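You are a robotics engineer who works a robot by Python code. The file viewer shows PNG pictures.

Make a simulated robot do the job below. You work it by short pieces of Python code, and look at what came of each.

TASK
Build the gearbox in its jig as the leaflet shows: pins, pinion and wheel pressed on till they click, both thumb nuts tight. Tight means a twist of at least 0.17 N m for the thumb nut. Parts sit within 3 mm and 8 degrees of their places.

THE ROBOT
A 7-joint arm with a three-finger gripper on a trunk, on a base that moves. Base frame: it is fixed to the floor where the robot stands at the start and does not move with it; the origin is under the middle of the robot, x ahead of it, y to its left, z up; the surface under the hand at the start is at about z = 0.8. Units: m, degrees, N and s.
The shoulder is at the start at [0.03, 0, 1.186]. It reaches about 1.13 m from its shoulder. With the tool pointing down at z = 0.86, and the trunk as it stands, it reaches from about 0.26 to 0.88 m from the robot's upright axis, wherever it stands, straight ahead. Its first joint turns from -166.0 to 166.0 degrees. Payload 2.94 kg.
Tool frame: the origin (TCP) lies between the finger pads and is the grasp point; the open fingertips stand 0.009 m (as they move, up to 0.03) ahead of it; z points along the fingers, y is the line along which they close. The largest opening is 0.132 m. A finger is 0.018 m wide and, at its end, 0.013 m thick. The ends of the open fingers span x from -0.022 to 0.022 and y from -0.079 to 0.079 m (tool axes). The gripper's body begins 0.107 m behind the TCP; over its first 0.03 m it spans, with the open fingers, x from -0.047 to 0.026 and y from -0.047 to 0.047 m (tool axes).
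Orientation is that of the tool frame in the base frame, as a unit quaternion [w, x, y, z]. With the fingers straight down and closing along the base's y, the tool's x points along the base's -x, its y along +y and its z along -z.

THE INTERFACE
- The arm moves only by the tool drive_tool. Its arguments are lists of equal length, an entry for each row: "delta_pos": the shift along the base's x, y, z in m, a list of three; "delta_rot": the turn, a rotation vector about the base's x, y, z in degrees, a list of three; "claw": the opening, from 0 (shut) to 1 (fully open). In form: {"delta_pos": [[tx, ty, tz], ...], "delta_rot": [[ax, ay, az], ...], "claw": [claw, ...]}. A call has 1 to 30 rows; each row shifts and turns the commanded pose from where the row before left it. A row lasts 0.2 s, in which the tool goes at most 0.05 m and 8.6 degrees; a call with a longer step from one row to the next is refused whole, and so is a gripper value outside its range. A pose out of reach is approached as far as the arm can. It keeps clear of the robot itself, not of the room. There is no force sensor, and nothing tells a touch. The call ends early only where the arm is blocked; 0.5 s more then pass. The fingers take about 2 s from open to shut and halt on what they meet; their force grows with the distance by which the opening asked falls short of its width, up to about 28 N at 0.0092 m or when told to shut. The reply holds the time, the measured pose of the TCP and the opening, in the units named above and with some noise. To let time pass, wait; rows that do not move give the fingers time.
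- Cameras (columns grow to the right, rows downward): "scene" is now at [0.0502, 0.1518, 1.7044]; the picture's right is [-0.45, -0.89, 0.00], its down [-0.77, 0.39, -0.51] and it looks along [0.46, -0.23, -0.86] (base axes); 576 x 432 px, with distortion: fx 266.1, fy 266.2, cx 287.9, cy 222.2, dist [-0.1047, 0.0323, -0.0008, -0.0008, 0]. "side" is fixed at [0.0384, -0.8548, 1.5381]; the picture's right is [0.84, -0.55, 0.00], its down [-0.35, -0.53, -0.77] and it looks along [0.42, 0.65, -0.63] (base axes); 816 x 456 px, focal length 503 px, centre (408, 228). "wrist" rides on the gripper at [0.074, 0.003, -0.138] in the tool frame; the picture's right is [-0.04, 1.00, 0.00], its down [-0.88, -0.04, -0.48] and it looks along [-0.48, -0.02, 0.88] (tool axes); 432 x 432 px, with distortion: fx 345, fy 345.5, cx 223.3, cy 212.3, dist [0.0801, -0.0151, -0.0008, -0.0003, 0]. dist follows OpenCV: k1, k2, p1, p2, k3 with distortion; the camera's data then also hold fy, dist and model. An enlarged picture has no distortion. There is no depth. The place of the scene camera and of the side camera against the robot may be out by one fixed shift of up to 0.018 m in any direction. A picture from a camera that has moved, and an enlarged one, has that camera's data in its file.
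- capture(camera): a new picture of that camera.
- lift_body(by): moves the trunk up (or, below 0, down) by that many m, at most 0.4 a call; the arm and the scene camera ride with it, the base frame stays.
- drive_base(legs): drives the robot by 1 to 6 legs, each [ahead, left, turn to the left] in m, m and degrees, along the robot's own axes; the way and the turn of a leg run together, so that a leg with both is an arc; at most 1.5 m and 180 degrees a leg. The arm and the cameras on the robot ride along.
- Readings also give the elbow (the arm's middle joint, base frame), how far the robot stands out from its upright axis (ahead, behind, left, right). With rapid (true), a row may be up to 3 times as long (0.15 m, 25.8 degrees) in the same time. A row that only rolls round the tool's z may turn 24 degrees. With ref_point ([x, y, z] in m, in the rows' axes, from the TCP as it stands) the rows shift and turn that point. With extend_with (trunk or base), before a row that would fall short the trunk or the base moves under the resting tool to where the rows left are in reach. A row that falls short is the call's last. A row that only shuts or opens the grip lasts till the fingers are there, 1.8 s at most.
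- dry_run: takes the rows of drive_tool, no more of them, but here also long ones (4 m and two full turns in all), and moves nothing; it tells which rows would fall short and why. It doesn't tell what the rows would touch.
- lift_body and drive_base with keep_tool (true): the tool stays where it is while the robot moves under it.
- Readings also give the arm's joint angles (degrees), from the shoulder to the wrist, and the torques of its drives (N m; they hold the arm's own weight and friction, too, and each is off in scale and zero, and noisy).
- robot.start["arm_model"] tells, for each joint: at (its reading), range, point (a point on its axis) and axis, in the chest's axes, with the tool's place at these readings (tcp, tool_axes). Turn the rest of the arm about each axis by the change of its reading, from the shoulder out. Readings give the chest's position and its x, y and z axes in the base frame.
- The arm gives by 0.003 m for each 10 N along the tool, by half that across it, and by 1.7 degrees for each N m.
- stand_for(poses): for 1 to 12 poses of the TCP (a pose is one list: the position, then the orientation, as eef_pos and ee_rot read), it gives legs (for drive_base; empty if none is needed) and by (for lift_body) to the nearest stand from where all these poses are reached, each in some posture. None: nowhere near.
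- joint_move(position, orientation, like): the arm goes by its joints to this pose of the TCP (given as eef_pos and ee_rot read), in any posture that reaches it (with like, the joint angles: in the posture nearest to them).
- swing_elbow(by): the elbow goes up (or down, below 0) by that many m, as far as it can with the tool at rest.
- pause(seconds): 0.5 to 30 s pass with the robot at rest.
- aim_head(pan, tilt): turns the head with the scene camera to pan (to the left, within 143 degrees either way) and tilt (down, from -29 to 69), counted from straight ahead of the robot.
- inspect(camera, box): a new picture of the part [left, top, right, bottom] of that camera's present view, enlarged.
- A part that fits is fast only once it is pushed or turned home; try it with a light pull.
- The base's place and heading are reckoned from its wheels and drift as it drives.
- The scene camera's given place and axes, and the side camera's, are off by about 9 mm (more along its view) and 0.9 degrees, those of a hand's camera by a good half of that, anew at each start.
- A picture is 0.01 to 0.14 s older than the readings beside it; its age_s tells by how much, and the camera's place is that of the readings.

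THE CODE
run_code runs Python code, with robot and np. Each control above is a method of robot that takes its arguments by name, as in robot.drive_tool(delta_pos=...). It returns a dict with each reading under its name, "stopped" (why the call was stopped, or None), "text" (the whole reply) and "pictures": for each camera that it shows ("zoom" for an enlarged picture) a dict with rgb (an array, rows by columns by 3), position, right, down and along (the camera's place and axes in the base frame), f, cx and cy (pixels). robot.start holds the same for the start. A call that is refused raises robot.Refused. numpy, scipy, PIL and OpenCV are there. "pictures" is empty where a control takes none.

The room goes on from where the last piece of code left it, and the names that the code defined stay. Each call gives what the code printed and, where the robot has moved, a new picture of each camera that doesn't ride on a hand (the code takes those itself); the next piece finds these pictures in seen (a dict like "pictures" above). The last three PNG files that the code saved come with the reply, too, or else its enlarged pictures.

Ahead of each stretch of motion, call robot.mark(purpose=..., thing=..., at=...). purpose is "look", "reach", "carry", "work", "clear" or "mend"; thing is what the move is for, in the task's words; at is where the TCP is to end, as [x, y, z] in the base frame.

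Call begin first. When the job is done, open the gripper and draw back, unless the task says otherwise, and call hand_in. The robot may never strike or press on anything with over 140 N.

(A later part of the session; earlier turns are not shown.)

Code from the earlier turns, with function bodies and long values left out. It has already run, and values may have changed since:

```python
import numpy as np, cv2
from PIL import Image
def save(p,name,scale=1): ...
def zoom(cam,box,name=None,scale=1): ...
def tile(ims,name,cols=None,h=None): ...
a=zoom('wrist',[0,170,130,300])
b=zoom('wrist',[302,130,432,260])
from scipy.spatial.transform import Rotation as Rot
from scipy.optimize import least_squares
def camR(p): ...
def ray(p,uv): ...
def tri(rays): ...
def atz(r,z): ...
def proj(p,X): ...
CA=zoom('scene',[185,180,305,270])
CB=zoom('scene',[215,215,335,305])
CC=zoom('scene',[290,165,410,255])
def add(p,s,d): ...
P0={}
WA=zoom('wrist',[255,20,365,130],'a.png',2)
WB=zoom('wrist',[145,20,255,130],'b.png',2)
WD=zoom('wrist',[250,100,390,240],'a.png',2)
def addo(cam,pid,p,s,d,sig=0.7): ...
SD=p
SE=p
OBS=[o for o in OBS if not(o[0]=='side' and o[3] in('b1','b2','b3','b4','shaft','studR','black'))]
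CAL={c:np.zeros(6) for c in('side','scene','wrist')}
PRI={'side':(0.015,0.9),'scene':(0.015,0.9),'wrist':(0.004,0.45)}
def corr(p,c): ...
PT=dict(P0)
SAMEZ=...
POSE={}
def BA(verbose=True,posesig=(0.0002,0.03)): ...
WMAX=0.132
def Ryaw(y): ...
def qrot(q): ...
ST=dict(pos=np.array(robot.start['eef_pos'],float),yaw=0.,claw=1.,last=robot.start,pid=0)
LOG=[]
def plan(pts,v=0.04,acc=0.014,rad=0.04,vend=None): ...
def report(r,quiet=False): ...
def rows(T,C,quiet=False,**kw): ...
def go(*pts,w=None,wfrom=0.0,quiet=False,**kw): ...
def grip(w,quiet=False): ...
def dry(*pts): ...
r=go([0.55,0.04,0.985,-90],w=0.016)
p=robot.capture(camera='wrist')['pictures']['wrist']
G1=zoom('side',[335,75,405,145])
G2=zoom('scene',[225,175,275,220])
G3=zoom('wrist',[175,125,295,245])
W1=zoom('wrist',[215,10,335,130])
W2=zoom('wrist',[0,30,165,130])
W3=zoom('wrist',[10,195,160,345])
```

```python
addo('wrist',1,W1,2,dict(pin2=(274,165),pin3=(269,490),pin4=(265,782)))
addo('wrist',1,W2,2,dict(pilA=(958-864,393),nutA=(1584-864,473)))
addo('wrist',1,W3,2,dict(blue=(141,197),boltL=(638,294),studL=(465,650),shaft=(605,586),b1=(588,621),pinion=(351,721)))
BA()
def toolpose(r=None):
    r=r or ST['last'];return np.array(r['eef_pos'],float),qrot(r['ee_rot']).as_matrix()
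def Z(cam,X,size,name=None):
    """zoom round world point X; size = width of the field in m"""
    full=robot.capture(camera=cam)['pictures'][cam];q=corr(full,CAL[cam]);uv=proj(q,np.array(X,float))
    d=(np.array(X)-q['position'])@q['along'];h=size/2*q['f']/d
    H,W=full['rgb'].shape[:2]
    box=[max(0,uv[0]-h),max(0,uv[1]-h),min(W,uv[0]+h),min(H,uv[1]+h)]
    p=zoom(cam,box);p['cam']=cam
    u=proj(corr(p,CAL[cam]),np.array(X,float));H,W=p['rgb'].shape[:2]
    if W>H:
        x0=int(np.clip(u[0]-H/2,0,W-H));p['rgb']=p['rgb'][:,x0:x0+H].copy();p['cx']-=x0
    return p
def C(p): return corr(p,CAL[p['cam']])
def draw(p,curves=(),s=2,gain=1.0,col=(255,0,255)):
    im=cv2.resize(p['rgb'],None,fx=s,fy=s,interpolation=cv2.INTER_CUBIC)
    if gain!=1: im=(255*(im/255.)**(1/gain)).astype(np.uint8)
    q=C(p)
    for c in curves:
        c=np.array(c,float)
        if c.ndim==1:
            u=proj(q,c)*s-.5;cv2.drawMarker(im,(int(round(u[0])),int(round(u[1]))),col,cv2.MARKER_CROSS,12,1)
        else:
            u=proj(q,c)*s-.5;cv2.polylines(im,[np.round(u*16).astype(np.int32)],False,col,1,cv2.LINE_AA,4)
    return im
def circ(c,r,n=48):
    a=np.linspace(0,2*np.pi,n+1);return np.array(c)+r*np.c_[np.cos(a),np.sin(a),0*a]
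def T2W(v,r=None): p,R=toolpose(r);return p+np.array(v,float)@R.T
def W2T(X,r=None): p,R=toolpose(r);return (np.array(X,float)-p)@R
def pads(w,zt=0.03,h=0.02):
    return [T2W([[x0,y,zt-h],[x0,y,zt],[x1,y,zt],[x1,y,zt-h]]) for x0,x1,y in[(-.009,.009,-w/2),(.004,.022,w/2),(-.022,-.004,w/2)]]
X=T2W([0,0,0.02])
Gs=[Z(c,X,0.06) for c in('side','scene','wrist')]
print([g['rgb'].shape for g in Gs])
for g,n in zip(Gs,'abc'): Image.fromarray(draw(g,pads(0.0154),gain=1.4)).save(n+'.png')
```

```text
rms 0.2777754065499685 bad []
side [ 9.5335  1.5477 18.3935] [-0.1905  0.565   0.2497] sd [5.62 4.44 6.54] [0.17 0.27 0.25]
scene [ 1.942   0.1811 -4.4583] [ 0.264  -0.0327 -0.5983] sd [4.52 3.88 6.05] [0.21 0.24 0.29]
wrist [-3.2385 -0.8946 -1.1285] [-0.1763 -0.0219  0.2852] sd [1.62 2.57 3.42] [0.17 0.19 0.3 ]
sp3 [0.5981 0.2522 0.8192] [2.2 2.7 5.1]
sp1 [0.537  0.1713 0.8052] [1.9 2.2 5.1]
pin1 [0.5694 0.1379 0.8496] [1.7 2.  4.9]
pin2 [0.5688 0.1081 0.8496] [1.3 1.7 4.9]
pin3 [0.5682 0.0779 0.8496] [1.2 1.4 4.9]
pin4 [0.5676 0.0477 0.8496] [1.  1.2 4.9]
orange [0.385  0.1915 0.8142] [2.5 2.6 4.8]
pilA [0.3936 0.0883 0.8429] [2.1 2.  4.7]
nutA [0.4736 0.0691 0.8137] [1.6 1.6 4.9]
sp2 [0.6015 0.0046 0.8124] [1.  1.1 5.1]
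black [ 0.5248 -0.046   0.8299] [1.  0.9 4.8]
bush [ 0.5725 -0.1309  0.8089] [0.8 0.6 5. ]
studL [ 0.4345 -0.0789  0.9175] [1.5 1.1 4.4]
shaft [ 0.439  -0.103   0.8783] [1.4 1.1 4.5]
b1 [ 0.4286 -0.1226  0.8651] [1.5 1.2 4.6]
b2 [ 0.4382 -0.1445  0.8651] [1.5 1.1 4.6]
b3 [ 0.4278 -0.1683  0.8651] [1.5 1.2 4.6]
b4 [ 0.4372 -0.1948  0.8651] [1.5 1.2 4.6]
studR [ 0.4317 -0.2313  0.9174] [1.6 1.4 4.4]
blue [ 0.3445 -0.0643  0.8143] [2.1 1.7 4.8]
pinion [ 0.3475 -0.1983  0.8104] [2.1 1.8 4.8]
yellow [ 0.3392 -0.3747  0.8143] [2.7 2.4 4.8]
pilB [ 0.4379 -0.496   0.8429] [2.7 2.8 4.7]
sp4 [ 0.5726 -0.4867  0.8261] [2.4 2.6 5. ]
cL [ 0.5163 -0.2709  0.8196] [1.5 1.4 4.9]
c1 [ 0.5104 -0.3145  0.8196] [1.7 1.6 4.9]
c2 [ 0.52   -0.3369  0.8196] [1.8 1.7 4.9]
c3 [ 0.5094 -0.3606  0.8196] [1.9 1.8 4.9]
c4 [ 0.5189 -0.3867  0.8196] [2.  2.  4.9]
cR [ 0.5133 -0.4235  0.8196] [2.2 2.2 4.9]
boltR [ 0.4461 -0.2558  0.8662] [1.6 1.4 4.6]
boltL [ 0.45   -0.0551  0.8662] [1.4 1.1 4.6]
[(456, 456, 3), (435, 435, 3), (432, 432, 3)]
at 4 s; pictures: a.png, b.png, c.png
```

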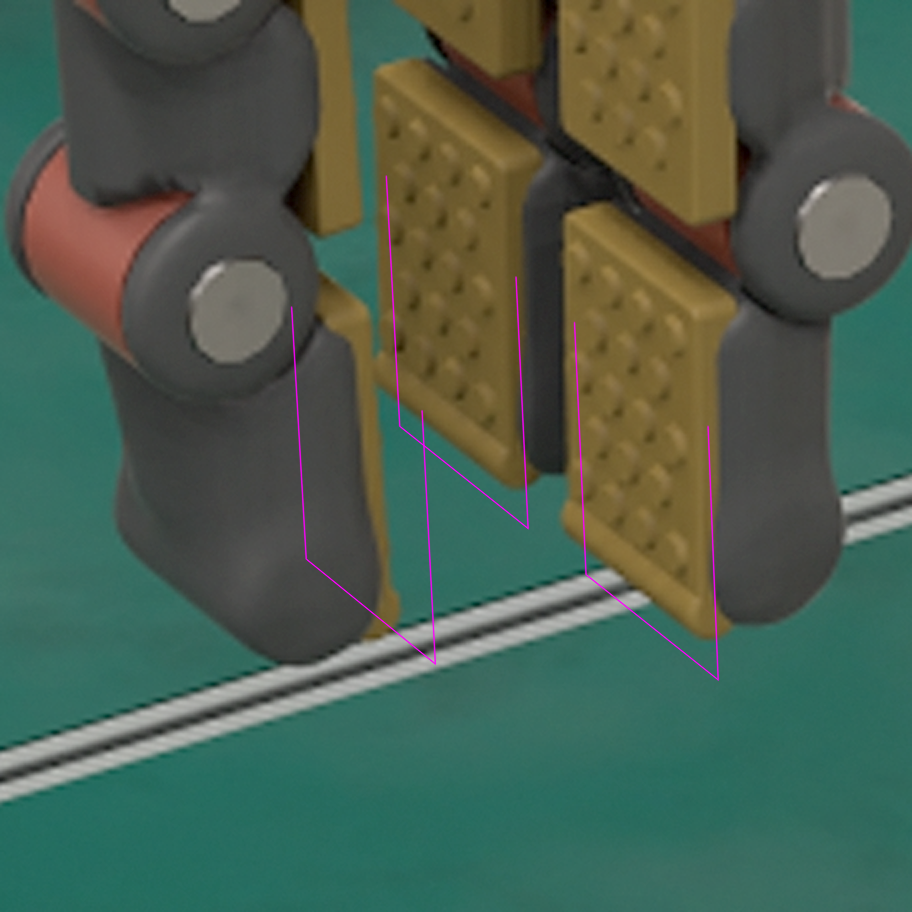

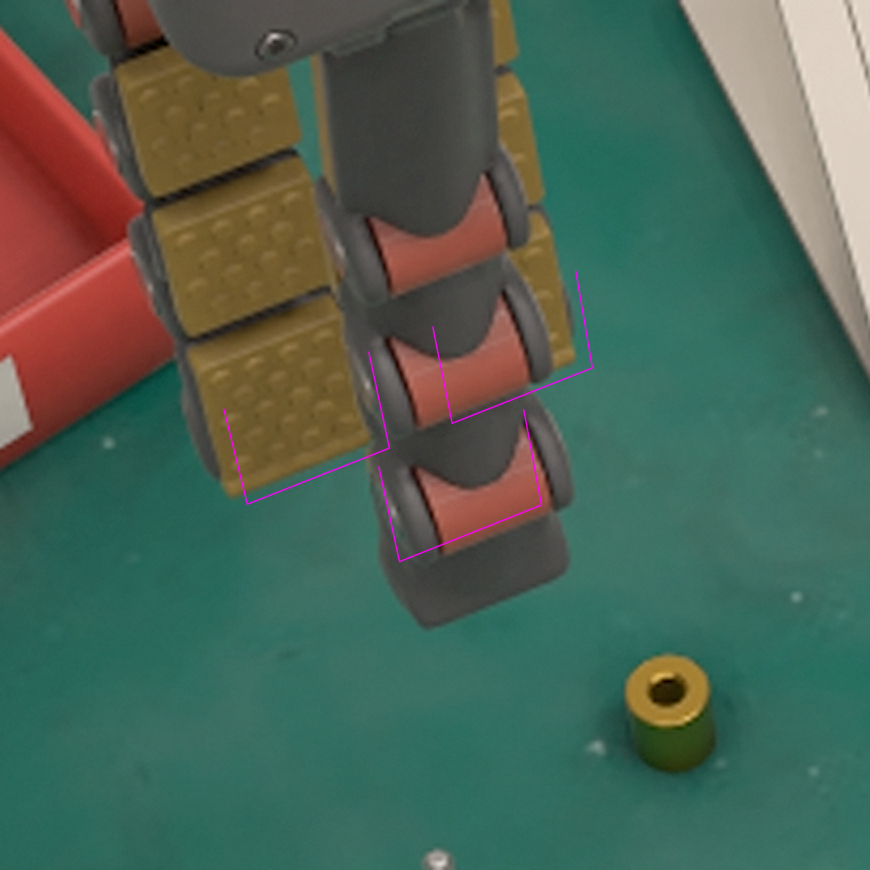

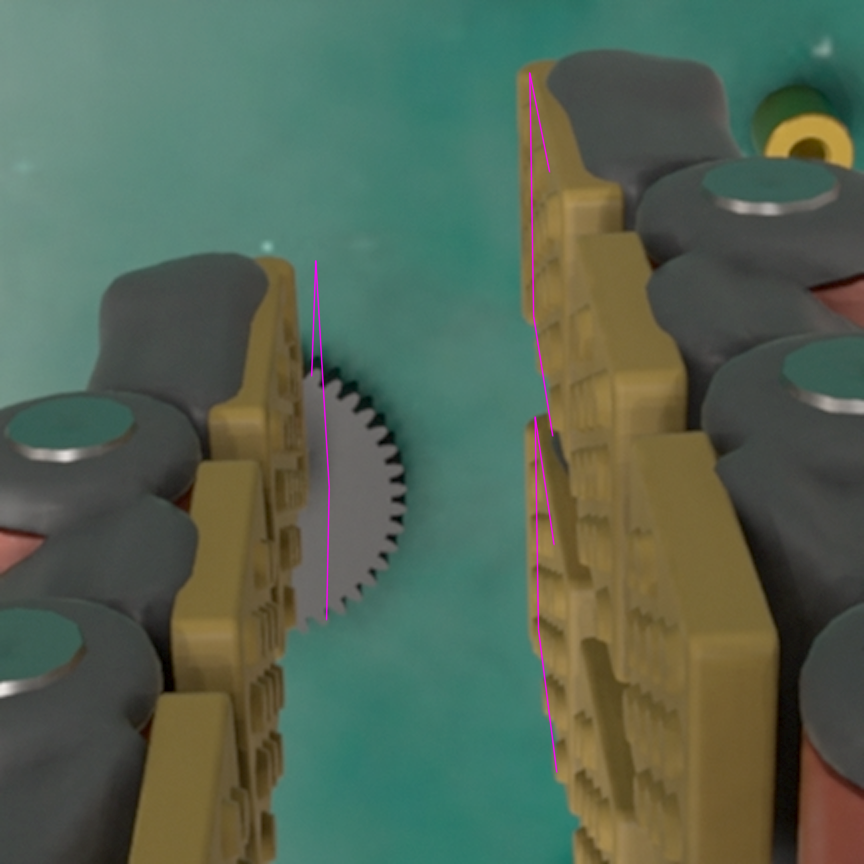

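```python
TOB=[]  # cam, pic, toolpose, tool point, key of unknown tip z (or None), uv, sigma
def addt(cam,p,s,tp,lst,key,sig):
    q={k:v for k,v in p.items() if k!='rgb'}
    for v,uv in lst: TOB.append((cam,q,tp,np.array(v,float),key,(np.array(uv,float)+.5)/s,sig))
tp0=toolpose(robot.start);tp1=toolpose()
addt('wrist',a,1.5,tp0,[((.009,-.066,.009),(415,110)),((-.009,-.066,.009),(462,280))],None,4)
addt('wrist',b,1.5,tp0,[((.022,.066,.009),(1062-648,98)),((.004,.066,.009),(1030-648,292)),((-.004,.066,.009),(1013-648,365)),((-.022,.066,.009),(986-648,532))],None,4)
h=0.0077
addt('side',Gs[0],2,tp1,[((.022,h,0),(375,382)),((.004,h,0),(513,492)),((-.004,h,0),(563,526)),((-.022,h,0),(705,641)),((-.009,-h,0),(400,630))],'z15',3)
addt('scene',Gs[1],2,tp1,[((.022,h,0),(229,498)),((.004,h,0),(369,443)),((-.022,h,0),(577,361))],'z15',3)
addt('wrist',Gs[2],2,tp1,[((.022,h,0),(518,68)),((.004,h,0),(523,322)),((-.004,h,0),(526,418)),((-.022,h,0),(531,652)),((.009,-h,0),(295,260))],'z15',3)
ZT={'z15':0.029}
def BA(verbose=True,posesig=(0.0002,0.03)):
    from collections import Counter
    cnt=Counter(o[3] for o in OBS); names=[n for n in cnt if cnt[n]>1]
    O=[o for o in OBS if o[3] in names]
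    for n in names:
        if n not in PT: PT[n]=tri([ray(corr(o[2],CAL[o[0]]),o[4]) for o in O if o[3]==n])[0]
    pids=sorted({o[1] for o in O if o[0]=='wrist'})
    cams=list(CAL); ni={n:i for i,n in enumerate(names)};zk=list(ZT)
    x0=np.r_[np.concatenate([CAL[c] for c in cams]),np.concatenate([POSE.get(i,np.zeros(6)) for i in pids]),np.concatenate([PT[n] for n in names]),[ZT[k] for k in zk]]
    pics=[o[2] for o in O]+[o[1] for o in TOB]
    Rs=np.array([camR(p) for p in pics]);Ps=np.array([p['position'] for p in pics]);F=np.array([p['f'] for p in pics]);Cc=np.array([[p['cx'],p['cy']] for p in pics])
    UV=np.array([o[4] for o in O]+[o[5] for o in TOB]);SG=np.array([o[5] for o in O]+[o[6] for o in TOB]);ci=np.array([cams.index(o[0]) for o in O+TOB])
    pi=np.array([pids.index(o[1]) if o[0]=='wrist' else len(pids) for o in O]+[len(pids)]*len(TOB));xi=np.array([ni[o[3]] for o in O])
    TB=np.array([o[2][0]+o[2][1]@o[3] for o in TOB]);TZ=np.array([o[2][1][:,2] for o in TOB]);ti=np.array([zk.index(o[4]) if o[4] else len(zk) for o in TOB])
    n1=18+6*len(pids);n2=n1+3*len(names)
    def un(x): return x[:18].reshape(3,6),x[18:n1].reshape(-1,6),x[n1:n2].reshape(-1,3),x[n2:]
    def rp(x):
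        c,ps,X,z=un(x);cc=c[ci]+np.vstack([ps,np.zeros(6)])[pi]
        XX=np.vstack([X[xi],TB+TZ*np.r_[z,0][ti][:,None]])
        v=np.einsum('nji,nj->ni',Rs,XX-Ps)-cc[:,:3]
        v=Rot.from_rotvec(cc[:,3:]).inv().apply(v)
        return Cc+F[:,None]*v[:,:2]/v[:,2:]-UV
    def f(x):
        c,ps,X,z=un(x);r=[(rp(x)/SG[:,None]).ravel()]
        for i,k in enumerate(cams): r+= [c[i,:3]/PRI[k][0],c[i,3:]/np.radians(PRI[k][1])]
        r+=[(ps[:,:3]/posesig[0]).ravel(),(ps[:,3:]/np.radians(posesig[1])).ravel()]
        for g in SAMEZ:
            zz=np.array([X[ni[n],2] for n in g if n in ni])
            if len(zz)>1:r.append((zz-zz.mean())/0.0002)
        return np.concatenate(r)
    s=least_squares(f,x0,x_scale=0.001,loss='soft_l1',f_scale=2.5)
    c,ps,X,z=un(s.x);cov=np.linalg.inv(s.jac.T@s.jac);sd=un(np.sqrt(np.diag(cov)))
    for i,k in enumerate(cams):CAL[k]=c[i]
    for i,k in enumerate(pids):POSE[k]=ps[i]
    for i,k in enumerate(zk):ZT[k]=z[i]
    for n in names:PT[n]=X[ni[n]]
    e=rp(s.x);BA.e=e
    print('rms',np.sqrt((e[:len(O)]**2).mean()),'tool rms',np.sqrt((e[len(O):]**2).mean()),'bad',[(o[0],o[1],o[3],np.round(ee,1).tolist()) for o,ee in zip(O,e) if np.abs(ee).max()>2.5*o[5]],ZT)
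    for i,k in enumerate(cams):print(k,c[i,:3]*1e3,np.degrees(c[i,3:]),'sd',np.round(sd[0][i,:3]*1e3,2),np.round(np.degrees(sd[0][i,3:]),2))
    if verbose:
        for n in names:
            if verbose is True or n in verbose: print(n,PT[n],np.round(sd[2][ni[n]]*1e3,1))
BA();print(np.round(BA.e[-len(TOB):],1).tolist());print(POSE)
```

```text
rms 0.30945692776364786 tool rms 6.047530400099158 bad [] {'z15': np.float64(0.034318190887390576)}
side [ 9.1131  4.966  27.2479] [-0.2766  0.613   0.3734] sd [2.1  2.16 3.22] [0.14 0.11 0.13]
scene [2.0244 2.7136 6.5749] [ 0.2528 -0.0247 -0.5179] sd [2.68 2.85 2.23] [0.18 0.16 0.11]
wrist [-2.4172 -3.7165  6.5018] [-0.1756 -0.1207  0.332 ] sd [0.38 0.39 0.63] [0.12 0.1  0.11]
sp3 [0.5989 0.2499 0.8124] [0.8 1.1 1.5]
sp1 [0.5379 0.1695 0.7986] [0.7 0.9 1.3]
pin1 [0.5701 0.1362 0.8428] [0.9 1.  1.1]
pin2 [0.5693 0.1067 0.8428] [0.4 0.4 1.1]
pin3 [0.5686 0.0766 0.8428] [0.3 0.4 1.1]
pin4 [0.568  0.0466 0.8428] [0.3 0.3 1.1]
orange [0.3865 0.1898 0.808 ] [0.8 0.9 0.9]
pilA [0.3949 0.0872 0.8364] [0.7 0.6 0.8]
nutA [0.4745 0.068  0.8073] [0.5 0.5 1. ]
sp2 [0.6019 0.0036 0.8057] [0.6 0.6 1.3]
black [ 0.5254 -0.0467  0.8233] [0.5 0.5 1. ]
bush [ 0.5728 -0.1312  0.8023] [0.6 0.5 1.2]
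studL [ 0.4355 -0.0792  0.9108] [0.5 0.4 0.7]
shaft [ 0.4399 -0.1032  0.8717] [0.5 0.4 0.7]
b1 [ 0.4295 -0.1227  0.8585] [0.6 0.4 0.8]
b2 [ 0.4391 -0.1446  0.8585] [0.6 0.5 0.8]
b3 [ 0.4286 -0.1682  0.8585] [0.6 0.5 0.8]
b4 [ 0.438  -0.1946  0.8585] [0.6 0.5 0.8]
studR [ 0.4325 -0.2309  0.9106] [0.6 0.5 0.7]
blue [ 0.3459 -0.0645  0.8081] [0.8 0.6 0.8]
pinion [ 0.3486 -0.1979  0.8042] [0.9 0.8 1.1]
yellow [ 0.34   -0.3734  0.808 ] [1.2 1.1 0.9]
pilB [ 0.4382 -0.4943  0.8364] [1.3 1.3 0.8]
sp4 [ 0.5723 -0.4854  0.8193] [1.3 1.4 1.4]
cL [ 0.5166 -0.2706  0.8132] [0.9 0.9 1.1]
c1 [ 0.5106 -0.314   0.8132] [1.  1.  1.1]
c2 [ 0.5202 -0.3363  0.8132] [1.  1.  1.1]
c3 [ 0.5096 -0.3599  0.8132] [1.  1.1 1.1]
c4 [ 0.519  -0.3859  0.8132] [1.1 1.1 1.1]
cR [ 0.5134 -0.4225  0.8132] [1.1 1.2 1.1]
boltR [ 0.4467 -0.2553  0.8596] [0.7 0.6 0.8]
boltL [ 0.4509 -0.0555  0.8596] [0.5 0.4 0.8]
[[-23.0, -3.8], [-22.9, -2.0], [-2.3, -3.0], [-3.9, -2.6], [-2.0, 1.8], [-3.7, 1.1], [1.7, 1.9], [-2.6, -1.9], [1.6, 4.2], [-2.8, -0.5], [7.4, -2.7], [2.4, 0.2], [4.1, -0.7], [2.4, -0.2], [3.5, 2.4], [3.3, -0.4], [2.7, 3.1], [2.1, -5.7], [5.9, 2.4]]
{0: array([-0.0001, -0.0001,  0.    ,  0.0003, -0.0002,  0.    ]), 1: array([ 0.0001,  0.0001,  0.    , -0.0004,  0.0003, -0.0001])}
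at 4 s; pictures: none, as the robot has not moved
```

```python
TOB[:]=[(o[0],o[1],o[2],o[3]+np.array([0,0,0.029]),None,o[5],3) for o in TOB if o[4]=='z15']
ZT.clear()
BA();print(np.round(BA.e[-len(TOB):],1).tolist())
for n in 'abc': pass
g1=Z('side',PT['pin4']-[0,-0.02,0.02],0.09); g2=Z('side',(PT['b1']+PT['shaft'])/2,0.06)
def cyl(top,r,h): return [circ(top,r),circ(np.array(top)-[0,0,h],r)]
Image.fromarray(draw(g1,[PT['pin4'],PT['pin3']]+[PT['pin4']-[0,0,0.01*k] for k in range(1,6)],gain=1.5)).save('a.png')
Image.fromarray(draw(g2,cyl(PT['b1'],.006,.007)+[PT['shaft']]+[circ(PT['b2'],.003)]+[PT['shaft']-[0,0,0.005*k] for k in range(1,5)],gain=1.2)).save('b.png')
```

```text
rms 0.30000085005725186 tool rms 2.392365483931445 bad [] {}
side [ 9.0767  2.4809 29.7041] [-0.136   0.6399  0.1772] sd [2.3  2.32 3.56] [0.14 0.11 0.14]
scene [2.3936 2.2277 7.0943] [ 0.4267 -0.0734 -0.5589] sd [2.67 2.89 2.57] [0.18 0.16 0.12]
wrist [-1.9234 -1.553   3.7242] [-0.2844 -0.0922  0.2678] sd [0.38 0.5  0.84] [0.12 0.1  0.13]
sp3 [0.5986 0.2484 0.819 ] [0.9 1.1 1.2]
sp1 [0.5381 0.1683 0.805 ] [0.7 0.9 1. ]
pin1 [0.5702 0.1353 0.849 ] [0.9 1.  0.8]
pin2 [0.5694 0.1058 0.849 ] [0.4 0.5 0.7]
pin3 [0.5688 0.0761 0.8489] [0.4 0.4 0.7]
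pin4 [0.5682 0.0462 0.849 ] [0.3 0.3 0.7]
orange [0.3876 0.1884 0.8135] [0.9 1.  0.6]
pilA [0.3962 0.0863 0.8418] [0.7 0.7 0.5]
nutA [0.4753 0.0673 0.8132] [0.6 0.5 0.6]
sp2 [0.602  0.0033 0.8122] [0.5 0.6 1. ]
black [ 0.5261 -0.0467  0.8293] [0.5 0.5 0.7]
bush [ 0.5733 -0.1308  0.8087] [0.6 0.5 0.9]
studL [ 0.4365 -0.0791  0.9158] [0.5 0.4 0.4]
shaft [ 0.441 -0.103  0.877] [0.5 0.5 0.4]
b1 [ 0.4307 -0.1224  0.8639] [0.6 0.5 0.4]
b2 [ 0.4403 -0.1442  0.8639] [0.6 0.5 0.4]
b3 [ 0.4299 -0.1678  0.8639] [0.7 0.5 0.4]
b4 [ 0.4392 -0.194   0.8639] [0.7 0.5 0.4]
studR [ 0.4337 -0.2301  0.9157] [0.7 0.5 0.5]
blue [ 0.3474 -0.0648  0.8136] [0.9 0.7 0.5]
pinion [ 0.3502 -0.1976  0.8099] [0.9 0.9 0.8]
yellow [ 0.3422 -0.3722  0.8135] [1.3 1.1 0.6]
pilB [ 0.44   -0.4923  0.8419] [1.4 1.4 0.6]
sp4 [ 0.5734 -0.4832  0.8256] [1.4 1.4 1.1]
cL [ 0.5176 -0.2695  0.8192] [1.  0.9 0.8]
c1 [ 0.5118 -0.3127  0.8192] [1.  1.  0.8]
c2 [ 0.5213 -0.3349  0.8192] [1.1 1.1 0.8]
c3 [ 0.5108 -0.3584  0.8192] [1.1 1.1 0.8]
c4 [ 0.5202 -0.3843  0.8192] [1.2 1.2 0.8]
cR [ 0.5146 -0.4207  0.8192] [1.2 1.3 0.8]
boltR [ 0.448  -0.2544  0.8651] [0.8 0.6 0.5]
boltL [ 0.4519 -0.0556  0.865 ] [0.5 0.5 0.5]
[[1.0, 1.1], [-3.3, -2.4], [0.9, 3.8], [-3.4, -0.7], [6.2, -3.4], [0.8, 0.6], [2.9, -0.3], [1.8, 0.1], [0.4, -0.0], [0.1, -1.4], [-0.5, 2.6], [-1.0, -5.2], [1.5, 1.0]]
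at 4 s; pictures: a.png, b.png
```

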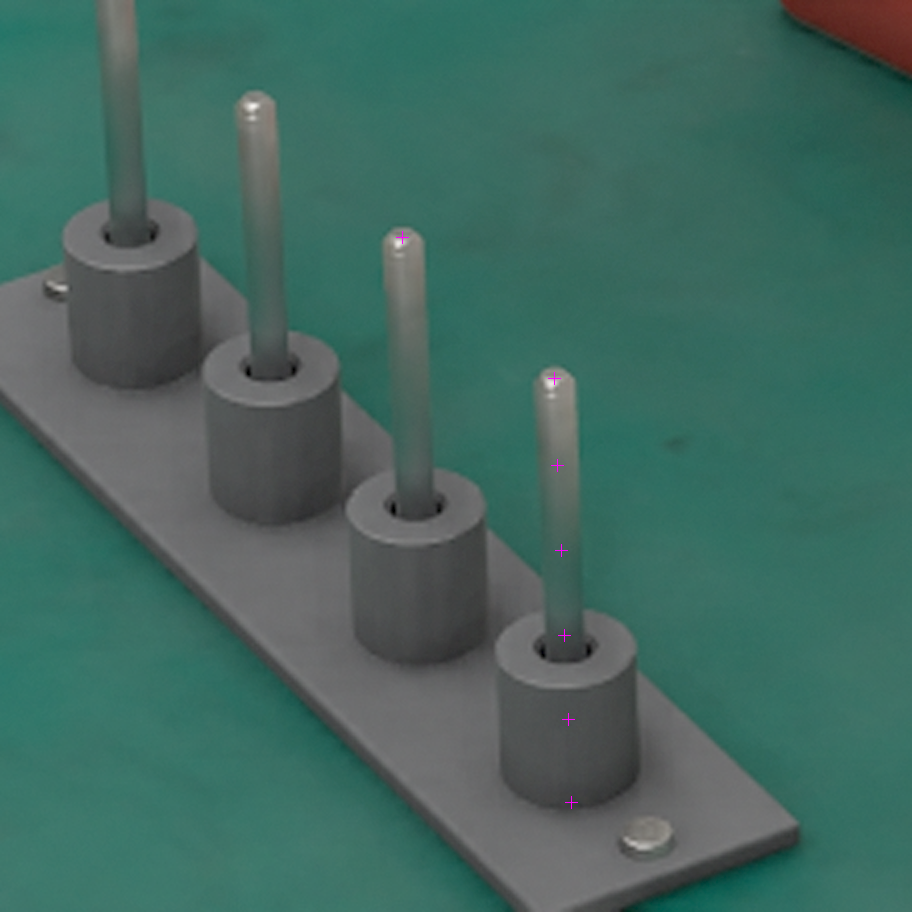

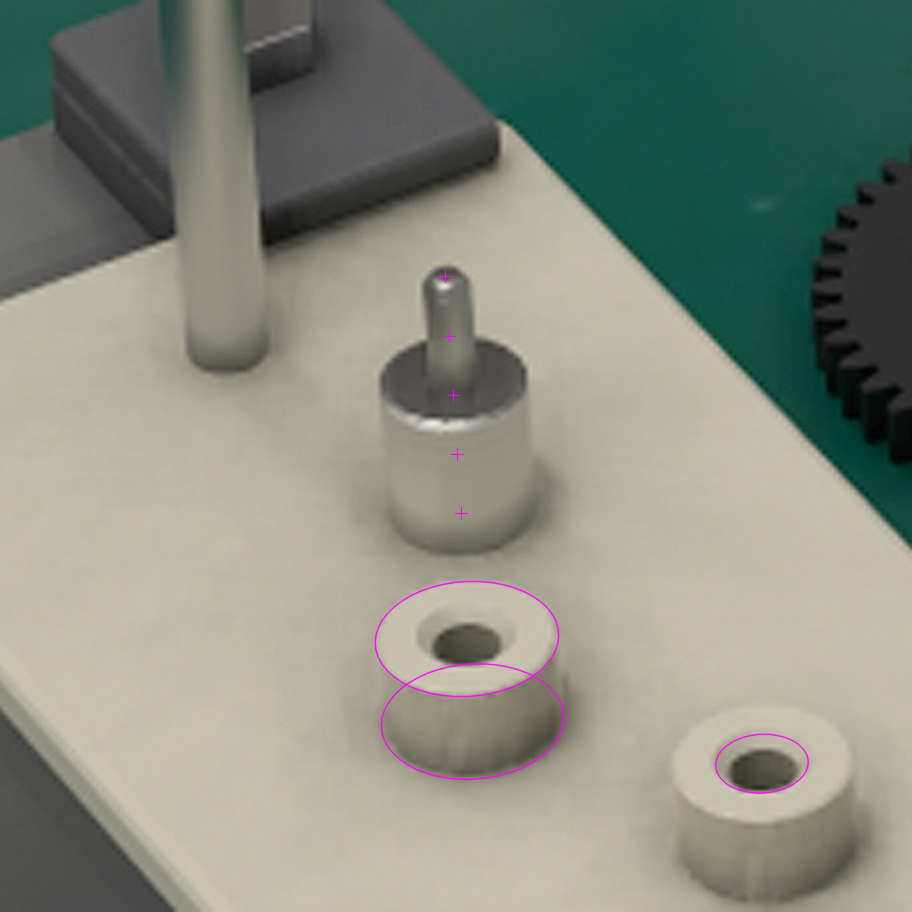

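```python
ERR=np.array([-0.0002,0.001,0.0028])
tgt=PT['pin4']+[0,-0.0065,0.011]
robot.mark(purpose='reach',thing='first pin',at=tgt.tolist())
r=go(tgt-ERR+[0,0,0.04],tgt-ERR,w=0.014,v=0.025,acc=0.008,rad=0.02)
print('pin in tool',W2T(PT['pin4'])*1e3)
X=PT['pin4']-[0,0,0.012]
g=[Z('wrist',X,0.05),Z('side',X,0.07)]
tile([draw(i,pads(r['gripper_width'],.029)+[PT['pin4']],gain=1.4) for i in g],'a.png')
```

```text
t 6.1 cmd [0.5684 0.0387 0.8572] -90.0 err mm [-1.5  1.4  3.6] rot [0.   0.   0.16] w 0.0143 tq [0.23, -27.55, -23.99, -6.87, 0.2, 0.04, -0.33] 
pin in tool [ 6.1196  1.2787 11.844 ]
at 6 s; pictures: scene, side, a.png
```

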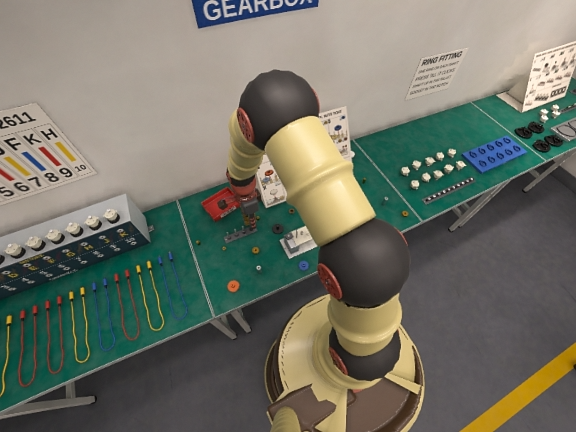

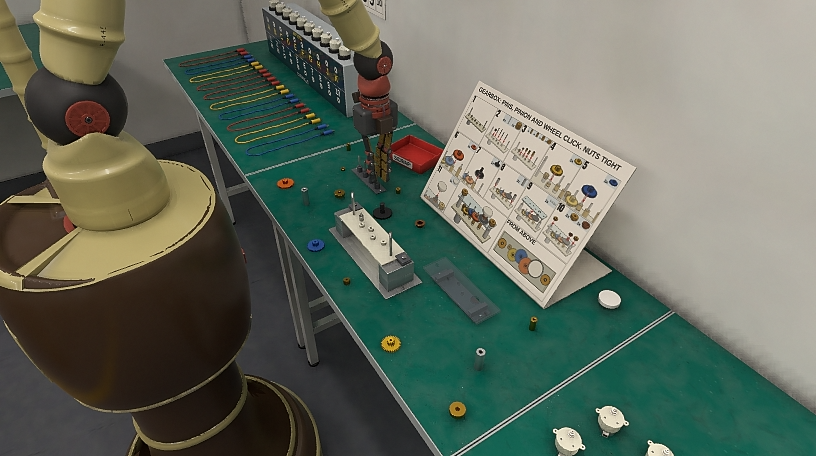

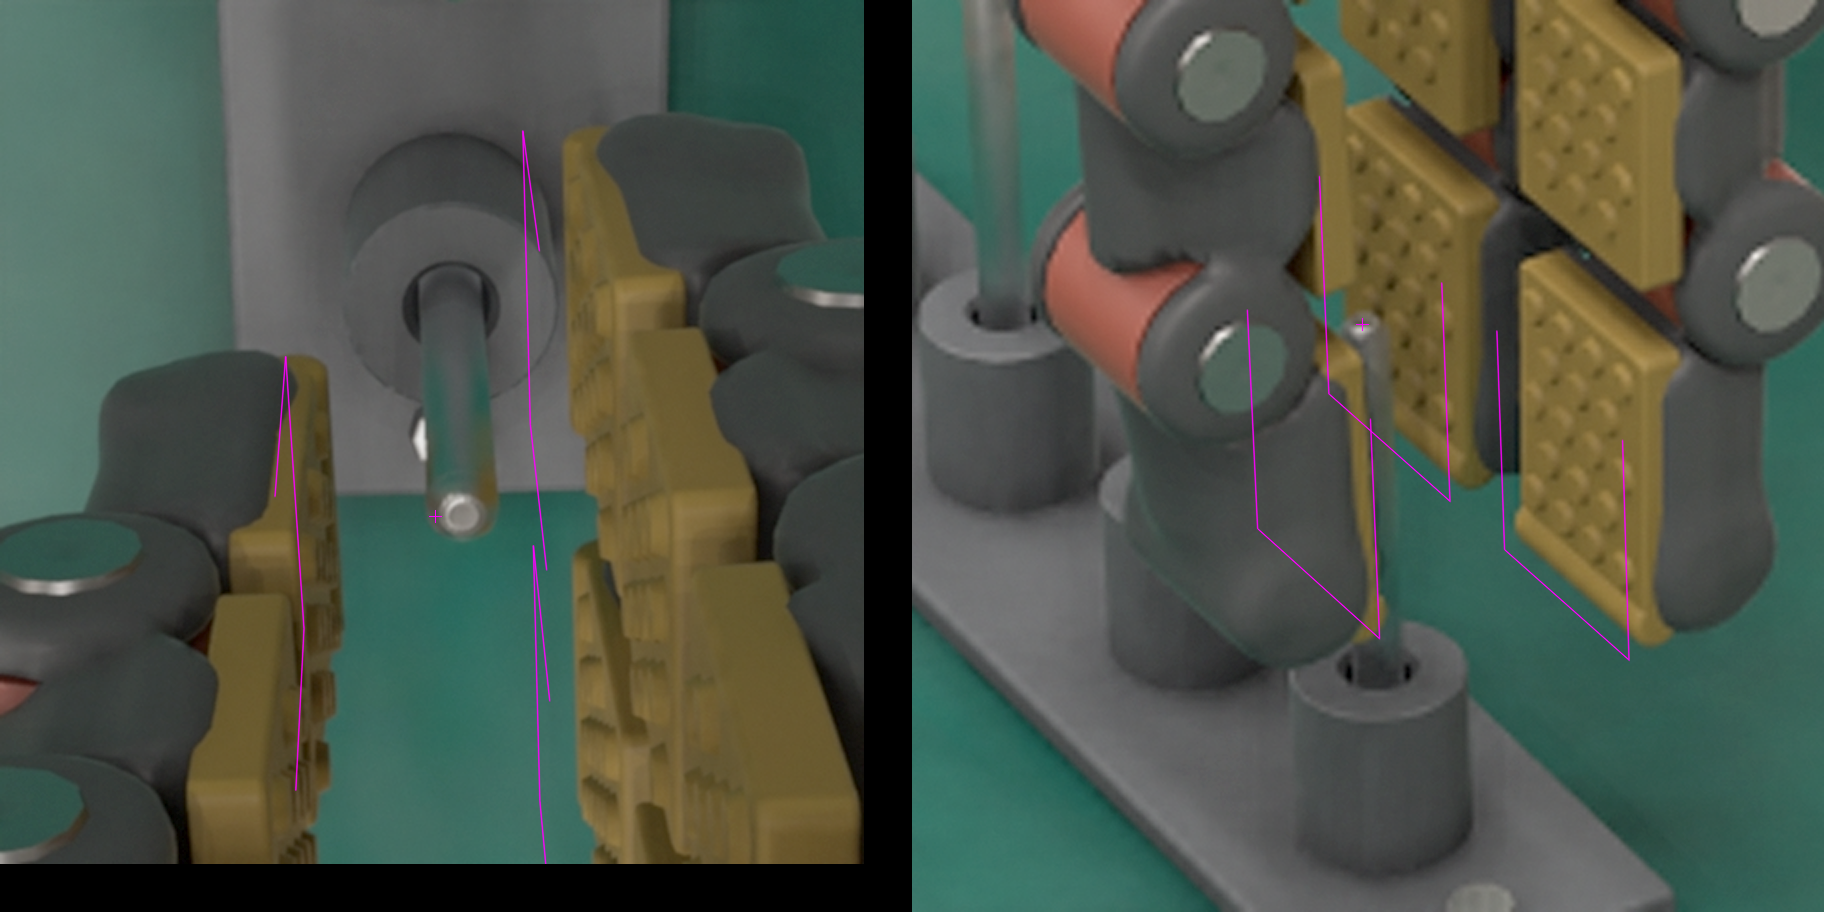

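```python
W4=g[0]
Rm=np.array([[-0.04,1,0],[-0.88,-0.04,-0.48],[-0.48,-0.02,0.88]]).T
for p,cmd,yaw,rd in[(WA,np.array(robot.start['eef_pos']),0,robot.start),(W1,LOG[0][0],-90,LOG[0][3]),(W4,LOG[1][0],-90,LOG[1][3])]:
    R=Ryaw(yaw).as_matrix()
    print('cam-cmd in tool',(p['position']-cmd)@R*1e3,'cam-eef',(p['position']-np.array(rd['eef_pos']))@qrot(rd['ee_rot']).as_matrix()*1e3,'camR in tool',Rot.from_matrix(R.T@camR(p)).as_rotvec(degrees=True),rd['ee_rot'],rd['chest position'])
am=robot.start['arm_model']
def FK(r):
    q=np.radians(np.array(r['joint angles'])-np.array(am['at']));Rr=np.eye(3);t=np.zeros(3)
    for qi,pt,ax in zip(q,am['point'],am['axis']):
        pt=np.array(pt);ax=np.array(ax)/np.linalg.norm(ax);Ri=Rot.from_rotvec(ax*qi).as_matrix()
        t=t+Rr@(pt-Ri@pt);Rr=Rr@Ri
    Rc=np.array(r['chest axes']).T
    return np.array(r['chest position'])+Rc@(Rr@np.array(am['tcp'])+t)
for rd in[robot.start,LOG[0][3],LOG[1][3]]: print(FK(rd),rd['eef_pos'])
```

```text
cam-cmd in tool [  71.4    3.7 -139.5] cam-eef [  71.6789    3.7    -139.3569] camR in tool [-21.8748 -22.8491  90.3529] [-0.001, 0.0, 1.0, 0.0] [0.0046, 0.0004, 1.1854]
cam-cmd in tool [  75.    1. -141.] cam-eef [  73.9963    1.4093 -138.2   ] camR in tool [-21.8307 -22.8291  90.2267] [0.0, 0.706, 0.708, 0.0] [0.0053, 0.0019, 1.185]
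cam-cmd in tool [  75.2768    1.8386 -142.244 ] cam-eef [  73.8904    3.509  -138.6   ] camR in tool [-21.9648 -22.7462  90.169 ] [0.0, 0.706, 0.708, 0.0] [0.0073, 0.0009, 1.1854]
[ 0.4606 -0.1822  1.1094] [0.463, -0.1845, 1.1059]
[0.5452 0.0418 0.9903] [0.5498, 0.041, 0.9878]
[0.565  0.04   0.8634] [0.5669, 0.0401, 0.8608]
at 6 s; pictures: none, as the robot has not moved
```

```python
MOUNT=np.array([0.074,0.003,-0.138]);RM=Rot.from_rotvec([-21.89,-22.81,90.25],degrees=True).as_matrix()
SCENE0={k:CA[k] for k in('position','right','down','along')}
def setcam(p,pos,yaw):
    R=Ryaw(yaw).as_matrix();p['position']=np.array(pos)+R@MOUNT;p['right'],p['down'],p['along']=(R@RM).T;return p
POSES={0:(np.array(robot.start['eef_pos'],float),0.),1:(LOG[0][0],-90.),2:(LOG[1][0],-90.)}
for o in OBS:
    if o[0]=='wrist': setcam(o[2],*POSES[o[1]])
def toolpose(r=None): return ST['pos'].copy(),Ryaw(ST['yaw']).as_matrix()
tpc=(POSES[1][0],Ryaw(-90).as_matrix())
for i,o in enumerate(TOB):
    if o[0]=='wrist': setcam(o[1],*POSES[1])
    if o[0]=='scene': o[1].update(SCENE0)
    TOB[i]=(o[0],o[1],tpc)+o[3:]
def fix(p,cam):
    p['cam']=cam;p['given']={k:p[k] for k in('position','right','down','along')};p['pid']=ST['pid']
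    if cam=='wrist': setcam(p,ST['pos'],ST['yaw'])
    if cam=='scene': p.update(SCENE0)
    return p
def zoom(cam,box,name=None,scale=1):
    p=fix(robot.inspect(camera=cam,box=list(map(float,box)))['pictures']['zoom'],cam)
    if name: save(p,name,scale)
    return p
FULL={c:robot.capture(camera=c)['pictures'][c] for c in CAL}
def Z(cam,X,size):
    full=fix(dict(FULL[cam]),cam);q=corr(full,CAL[cam]);uv=proj(q,np.array(X,float))
    d=(np.array(X)-q['position'])@q['along'];h=size/2*q['f']/d
    H,W=full['rgb'].shape[:2];uv=np.clip(uv,[h,h],[W-h,H-h])
    p=zoom(cam,[max(0,uv[0]-h),max(0,uv[1]-h),min(W,uv[0]+h),min(H,uv[1]+h)])
    u=proj(corr(p,CAL[cam]),np.array(X,float));H,W=p['rgb'].shape[:2]
    if W>H:
        x0=int(np.clip(u[0]-H/2,0,W-H));p['rgb']=p['rgb'][:,x0:x0+H].copy();p['cx']-=x0
    return p
CB2=zoom('scene',[215,215,335,305])
def shift(p,q,u,v,h=25):
    A=cv2.cvtColor(p['rgb'][v-h:v+h,u-h:u+h],cv2.COLOR_RGB2GRAY).astype(np.float32);B=cv2.cvtColor(q['rgb'][v-h:v+h,u-h:u+h],cv2.COLOR_RGB2GRAY).astype(np.float32)
    M=np.eye(2,3,dtype=np.float32);cc,M=cv2.findTransformECC(A,B,M,cv2.MOTION_TRANSLATION);return M[:,2],cc
print(shift(CB,CB2,86,337),shift(CB,CB2,423,237),shift(CB,CB2,195,168),CB2['f'],CB['f'],CB2['cx'],CB['cx'])
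setcam(W4,*POSES[2]);W4['cam']='wrist'
addo('wrist',2,W4,2,dict(pin4=(461,514)))
tp2=toolpose();h=0.00715
addt('side',g[1],2,tp2,[((.004,h,.029),(1473-912,490)),((-.004,h,.029),(1516-912,527)),((-.022,h,.029),(1650-912,647)),((-.009,-h,.029),(1387-912,630))],None,3)
addt('wrist',W4,2,tp2,[((.022,h,.029),(565,135)),((-.004,h,.029),(574,547)),((.009,-h,.029),(327,360))],None,3)
BA(posesig=(0.0004,0.08));print(np.round(BA.e[-len(TOB):],1).tolist());print(POSE)
print('pin in tool',W2T(PT['pin4'])*1e3)
```

```text
(array([2.135 , 0.5993], dtype=float32), 0.9869902608162796) (array([2.4562, 0.6515], dtype=float32), 0.9700690214771631) (array([2.1275, 0.4184], dtype=float32), 0.9816471042079533) 1256.2 1256.2 350.1 350.1
rms 0.2973089391821467 tool rms 2.665818546027101 bad [] {}
side [ 3.5702  6.1534 17.1187] [-0.2268  0.9253  0.5284] sd [2.64 2.03 2.33] [0.1  0.12 0.13]
scene [-1.8533  2.7662 -1.4399] [ 0.3067  0.2807 -0.2325] sd [2.92 2.74 1.95] [0.16 0.17 0.14]
wrist [-3.1636 -0.9751  1.6739] [-0.1782 -0.3641  0.675 ] sd [0.41 0.45 0.74] [0.13 0.12 0.16]
sp3 [0.6009 0.25   0.8139] [0.9 1.  0.9]
sp1 [0.5391 0.1695 0.7999] [0.7 0.8 0.8]
pin1 [0.5712 0.1357 0.8447] [0.9 1.  0.5]
pin2 [0.5703 0.1056 0.8447] [0.4 0.4 0.5]
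pin3 [0.5694 0.0755 0.8446] [0.3 0.3 0.5]
pin4 [0.5686 0.0453 0.8447] [0.3 0.3 0.5]
orange [0.3869 0.191  0.809 ] [0.7 0.9 0.6]
pilA [0.3948 0.0874 0.8377] [0.5 0.6 0.5]
nutA [0.4747 0.0675 0.8086] [0.4 0.4 0.5]
sp2 [0.6025 0.002  0.8071] [0.6 0.6 0.7]
black [ 0.5253 -0.0481  0.8246] [0.5 0.5 0.5]
bush [ 0.5724 -0.1335  0.8037] [0.7 0.5 0.7]
studL [ 0.4345 -0.0801  0.9125] [0.4 0.5 0.5]
shaft [ 0.4388 -0.1044  0.8732] [0.5 0.5 0.4]
b1 [ 0.4282 -0.1239  0.8599] [0.5 0.5 0.5]
b2 [ 0.4377 -0.146   0.8599] [0.6 0.5 0.5]
b3 [ 0.427  -0.1698  0.8599] [0.6 0.6 0.5]
b4 [ 0.4363 -0.1964  0.8599] [0.7 0.6 0.5]
studR [ 0.4305 -0.2329  0.9124] [0.8 0.6 0.5]
blue [ 0.3444 -0.0649  0.8091] [0.6 0.7 0.6]
pinion [ 0.3462 -0.1992  0.8052] [0.8 0.9 0.8]
yellow [ 0.3366 -0.3761  0.809 ] [1.3 1.1 0.6]
pilB [ 0.4347 -0.4984  0.8378] [1.6 1.2 0.6]
sp4 [ 0.5696 -0.4903  0.8211] [1.7 1.1 1. ]
cL [ 0.515  -0.2735  0.8145] [1.1 0.9 0.8]
c1 [ 0.5087 -0.3172  0.8146] [1.2 0.9 0.8]
c2 [ 0.5182 -0.3397  0.8145] [1.3 1.  0.8]
c3 [ 0.5074 -0.3634  0.8146] [1.3 1.  0.8]
c4 [ 0.5167 -0.3896  0.8145] [1.4 1.  0.8]
cR [ 0.5108 -0.4265  0.8146] [1.5 1.1 0.8]
boltR [ 0.4447 -0.2576  0.8611] [0.9 0.6 0.5]
boltL [ 0.4501 -0.0565  0.8611] [0.4 0.5 0.5]
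[[1.1, 2.0], [-3.4, -2.2], [0.7, 3.7], [-3.8, -1.6], [7.4, -3.7], [-1.5, 0.5], [-0.5, -0.4], [-3.0, 0.1], [-1.1, 1.0], [-0.5, -1.7], [-0.8, 1.7], [-0.6, -7.0], [1.9, 1.5], [-4.0, -0.2], [1.7, 5.2], [-3.2, -0.5], [4.9, -2.0], [-0.5, 0.9], [0.4, 0.4], [1.1, 0.9]]
{0: array([ 0.    ,  0.0002,  0.0001, -0.0005, -0.0002,  0.001 ]), 1: array([-0.0001,  0.    , -0.0002, -0.    ,  0.    , -0.0006]), 2: array([-0.    , -0.0002, -0.    ,  0.0005, -0.0001, -0.    ])}
pin in tool [ 6.5889  0.1947 12.4737]
at 6 s; pictures: 068_zoom.png
```

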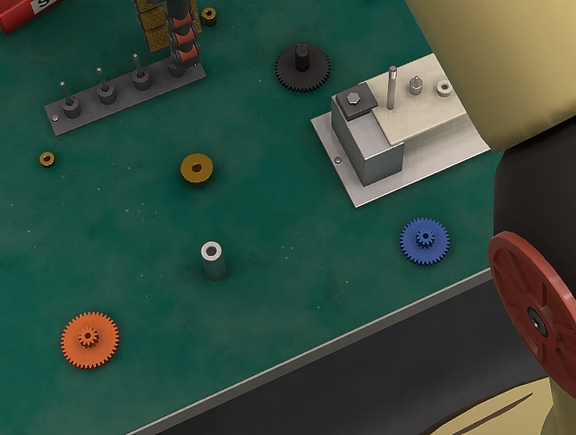

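```python
r=grip(0)
g=[Z('wrist',PT['pin4']-[0,0,0.012],0.05),Z('side',PT['pin4']-[0,0,0.012],0.06)]
tile([draw(i,[PT['pin4']],gain=1.4) for i in g],'a.png')
```

```text
t 7.1 cmd [0.5684 0.0387 0.8572] -90.0 err mm [-1.   1.3  3.2] rot [0.   0.   0.16] w 0.0041 tq [0.01, -26.33, -24.42, -7.87, 0.13, 0.22, -0.31]
at 7 s; pictures: scene, side, a.png
```

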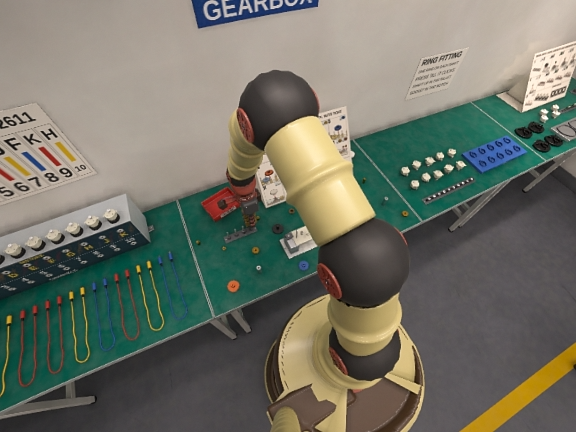

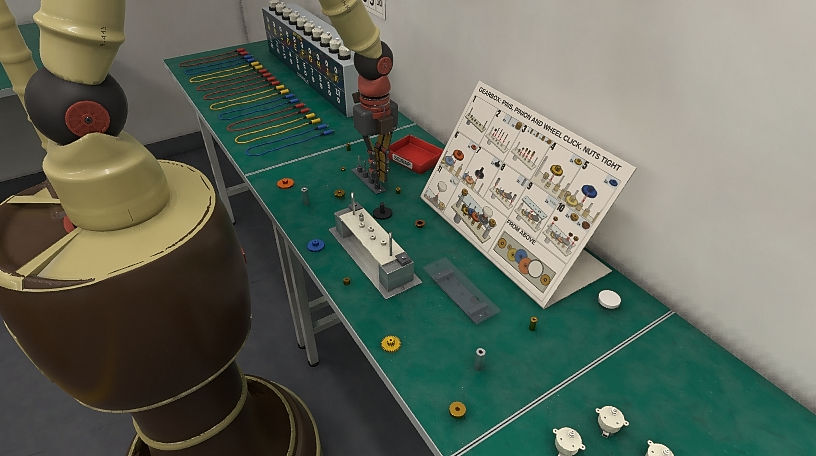

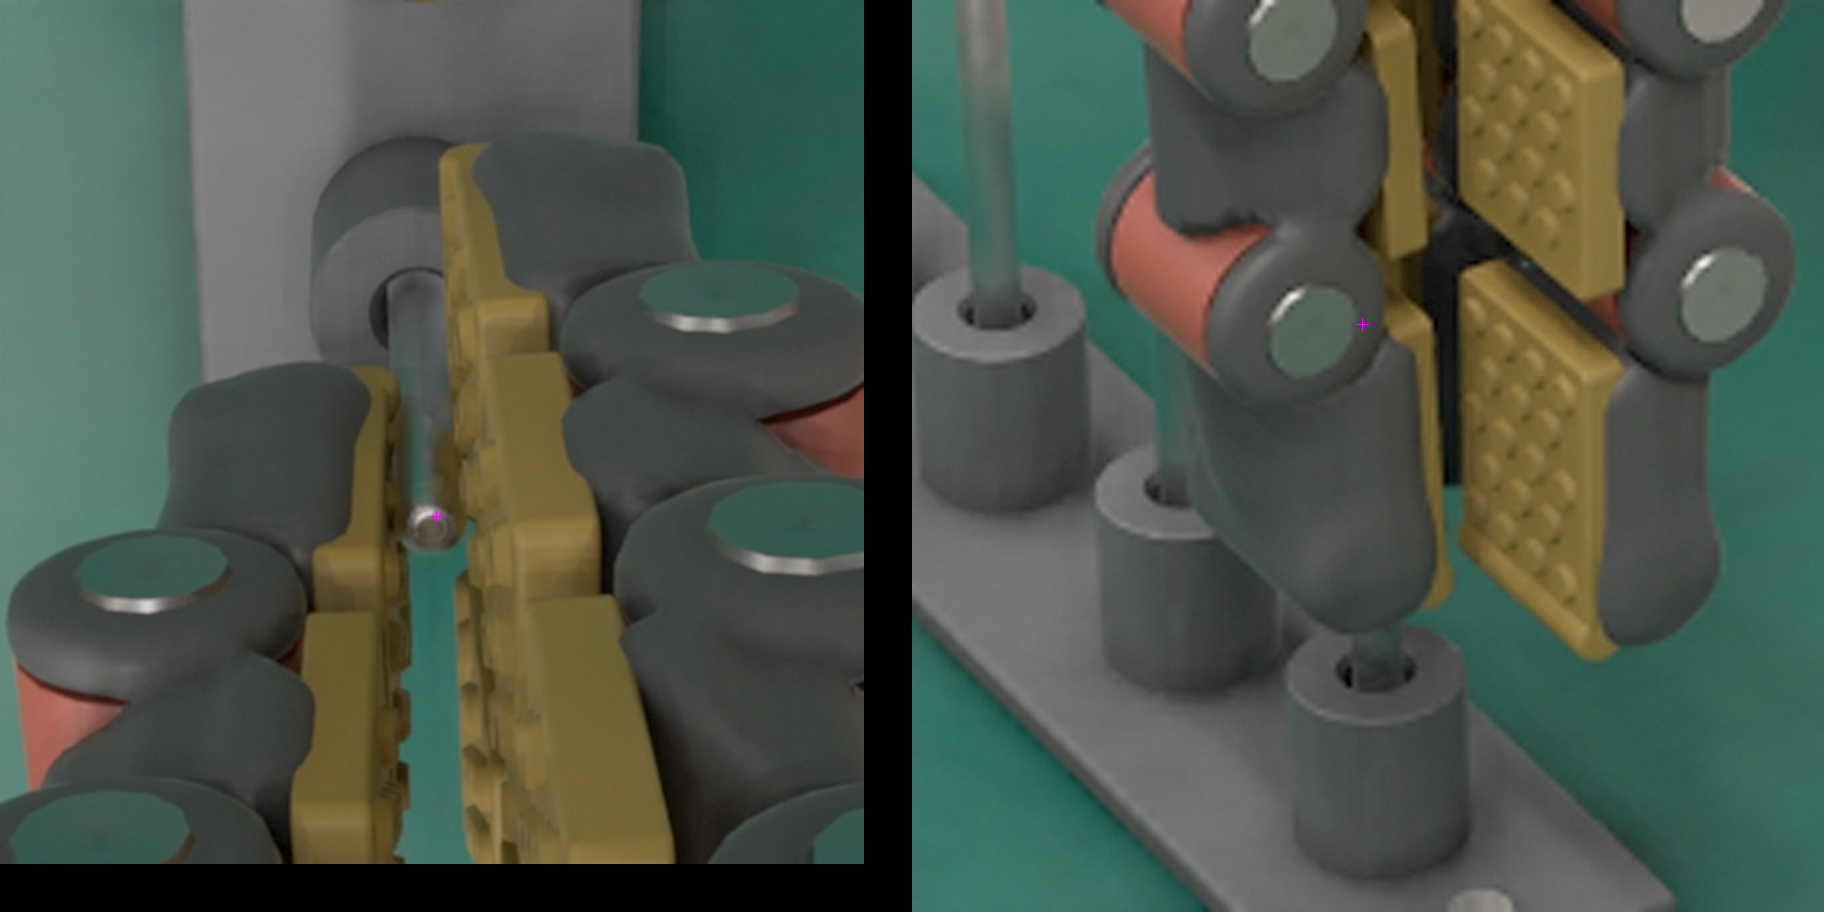

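```python
p0=ST['pos'].copy()
hov=PT['b1']+[0,-0.0062,0.0665]
robot.mark(purpose='carry',thing='first pin',at=(hov-[0,0,0.016]).tolist())
r=go(p0+[0,0,0.06],[0.48,-0.10,0.965],hov+[0,0,0.025],hov,rad=0.03,acc=0.01,vend=0.006)
X=PT['b1']+[0,0,0.005]
g=[Z('wrist',X,0.06),Z('side',X,0.06),Z('scene',X,0.06)]
tile([draw(i,[circ(PT['b1'],.006),PT['shaft']],gain=1.2) for i in g[:2]],'a.png');save(g[2],'b.png')
```

```text
t 10.2 cmd [ 0.4282 -0.1301  0.9264] -90.0 err mm [-1.7  0.8  3.7] rot [0.   0.   0.16] w 0.0041 tq [0.34, -18.91, -21.84, -7.32, 0.24, 0.22, -0.36]
at 10 s; pictures: scene, side, a.png, b.png
```

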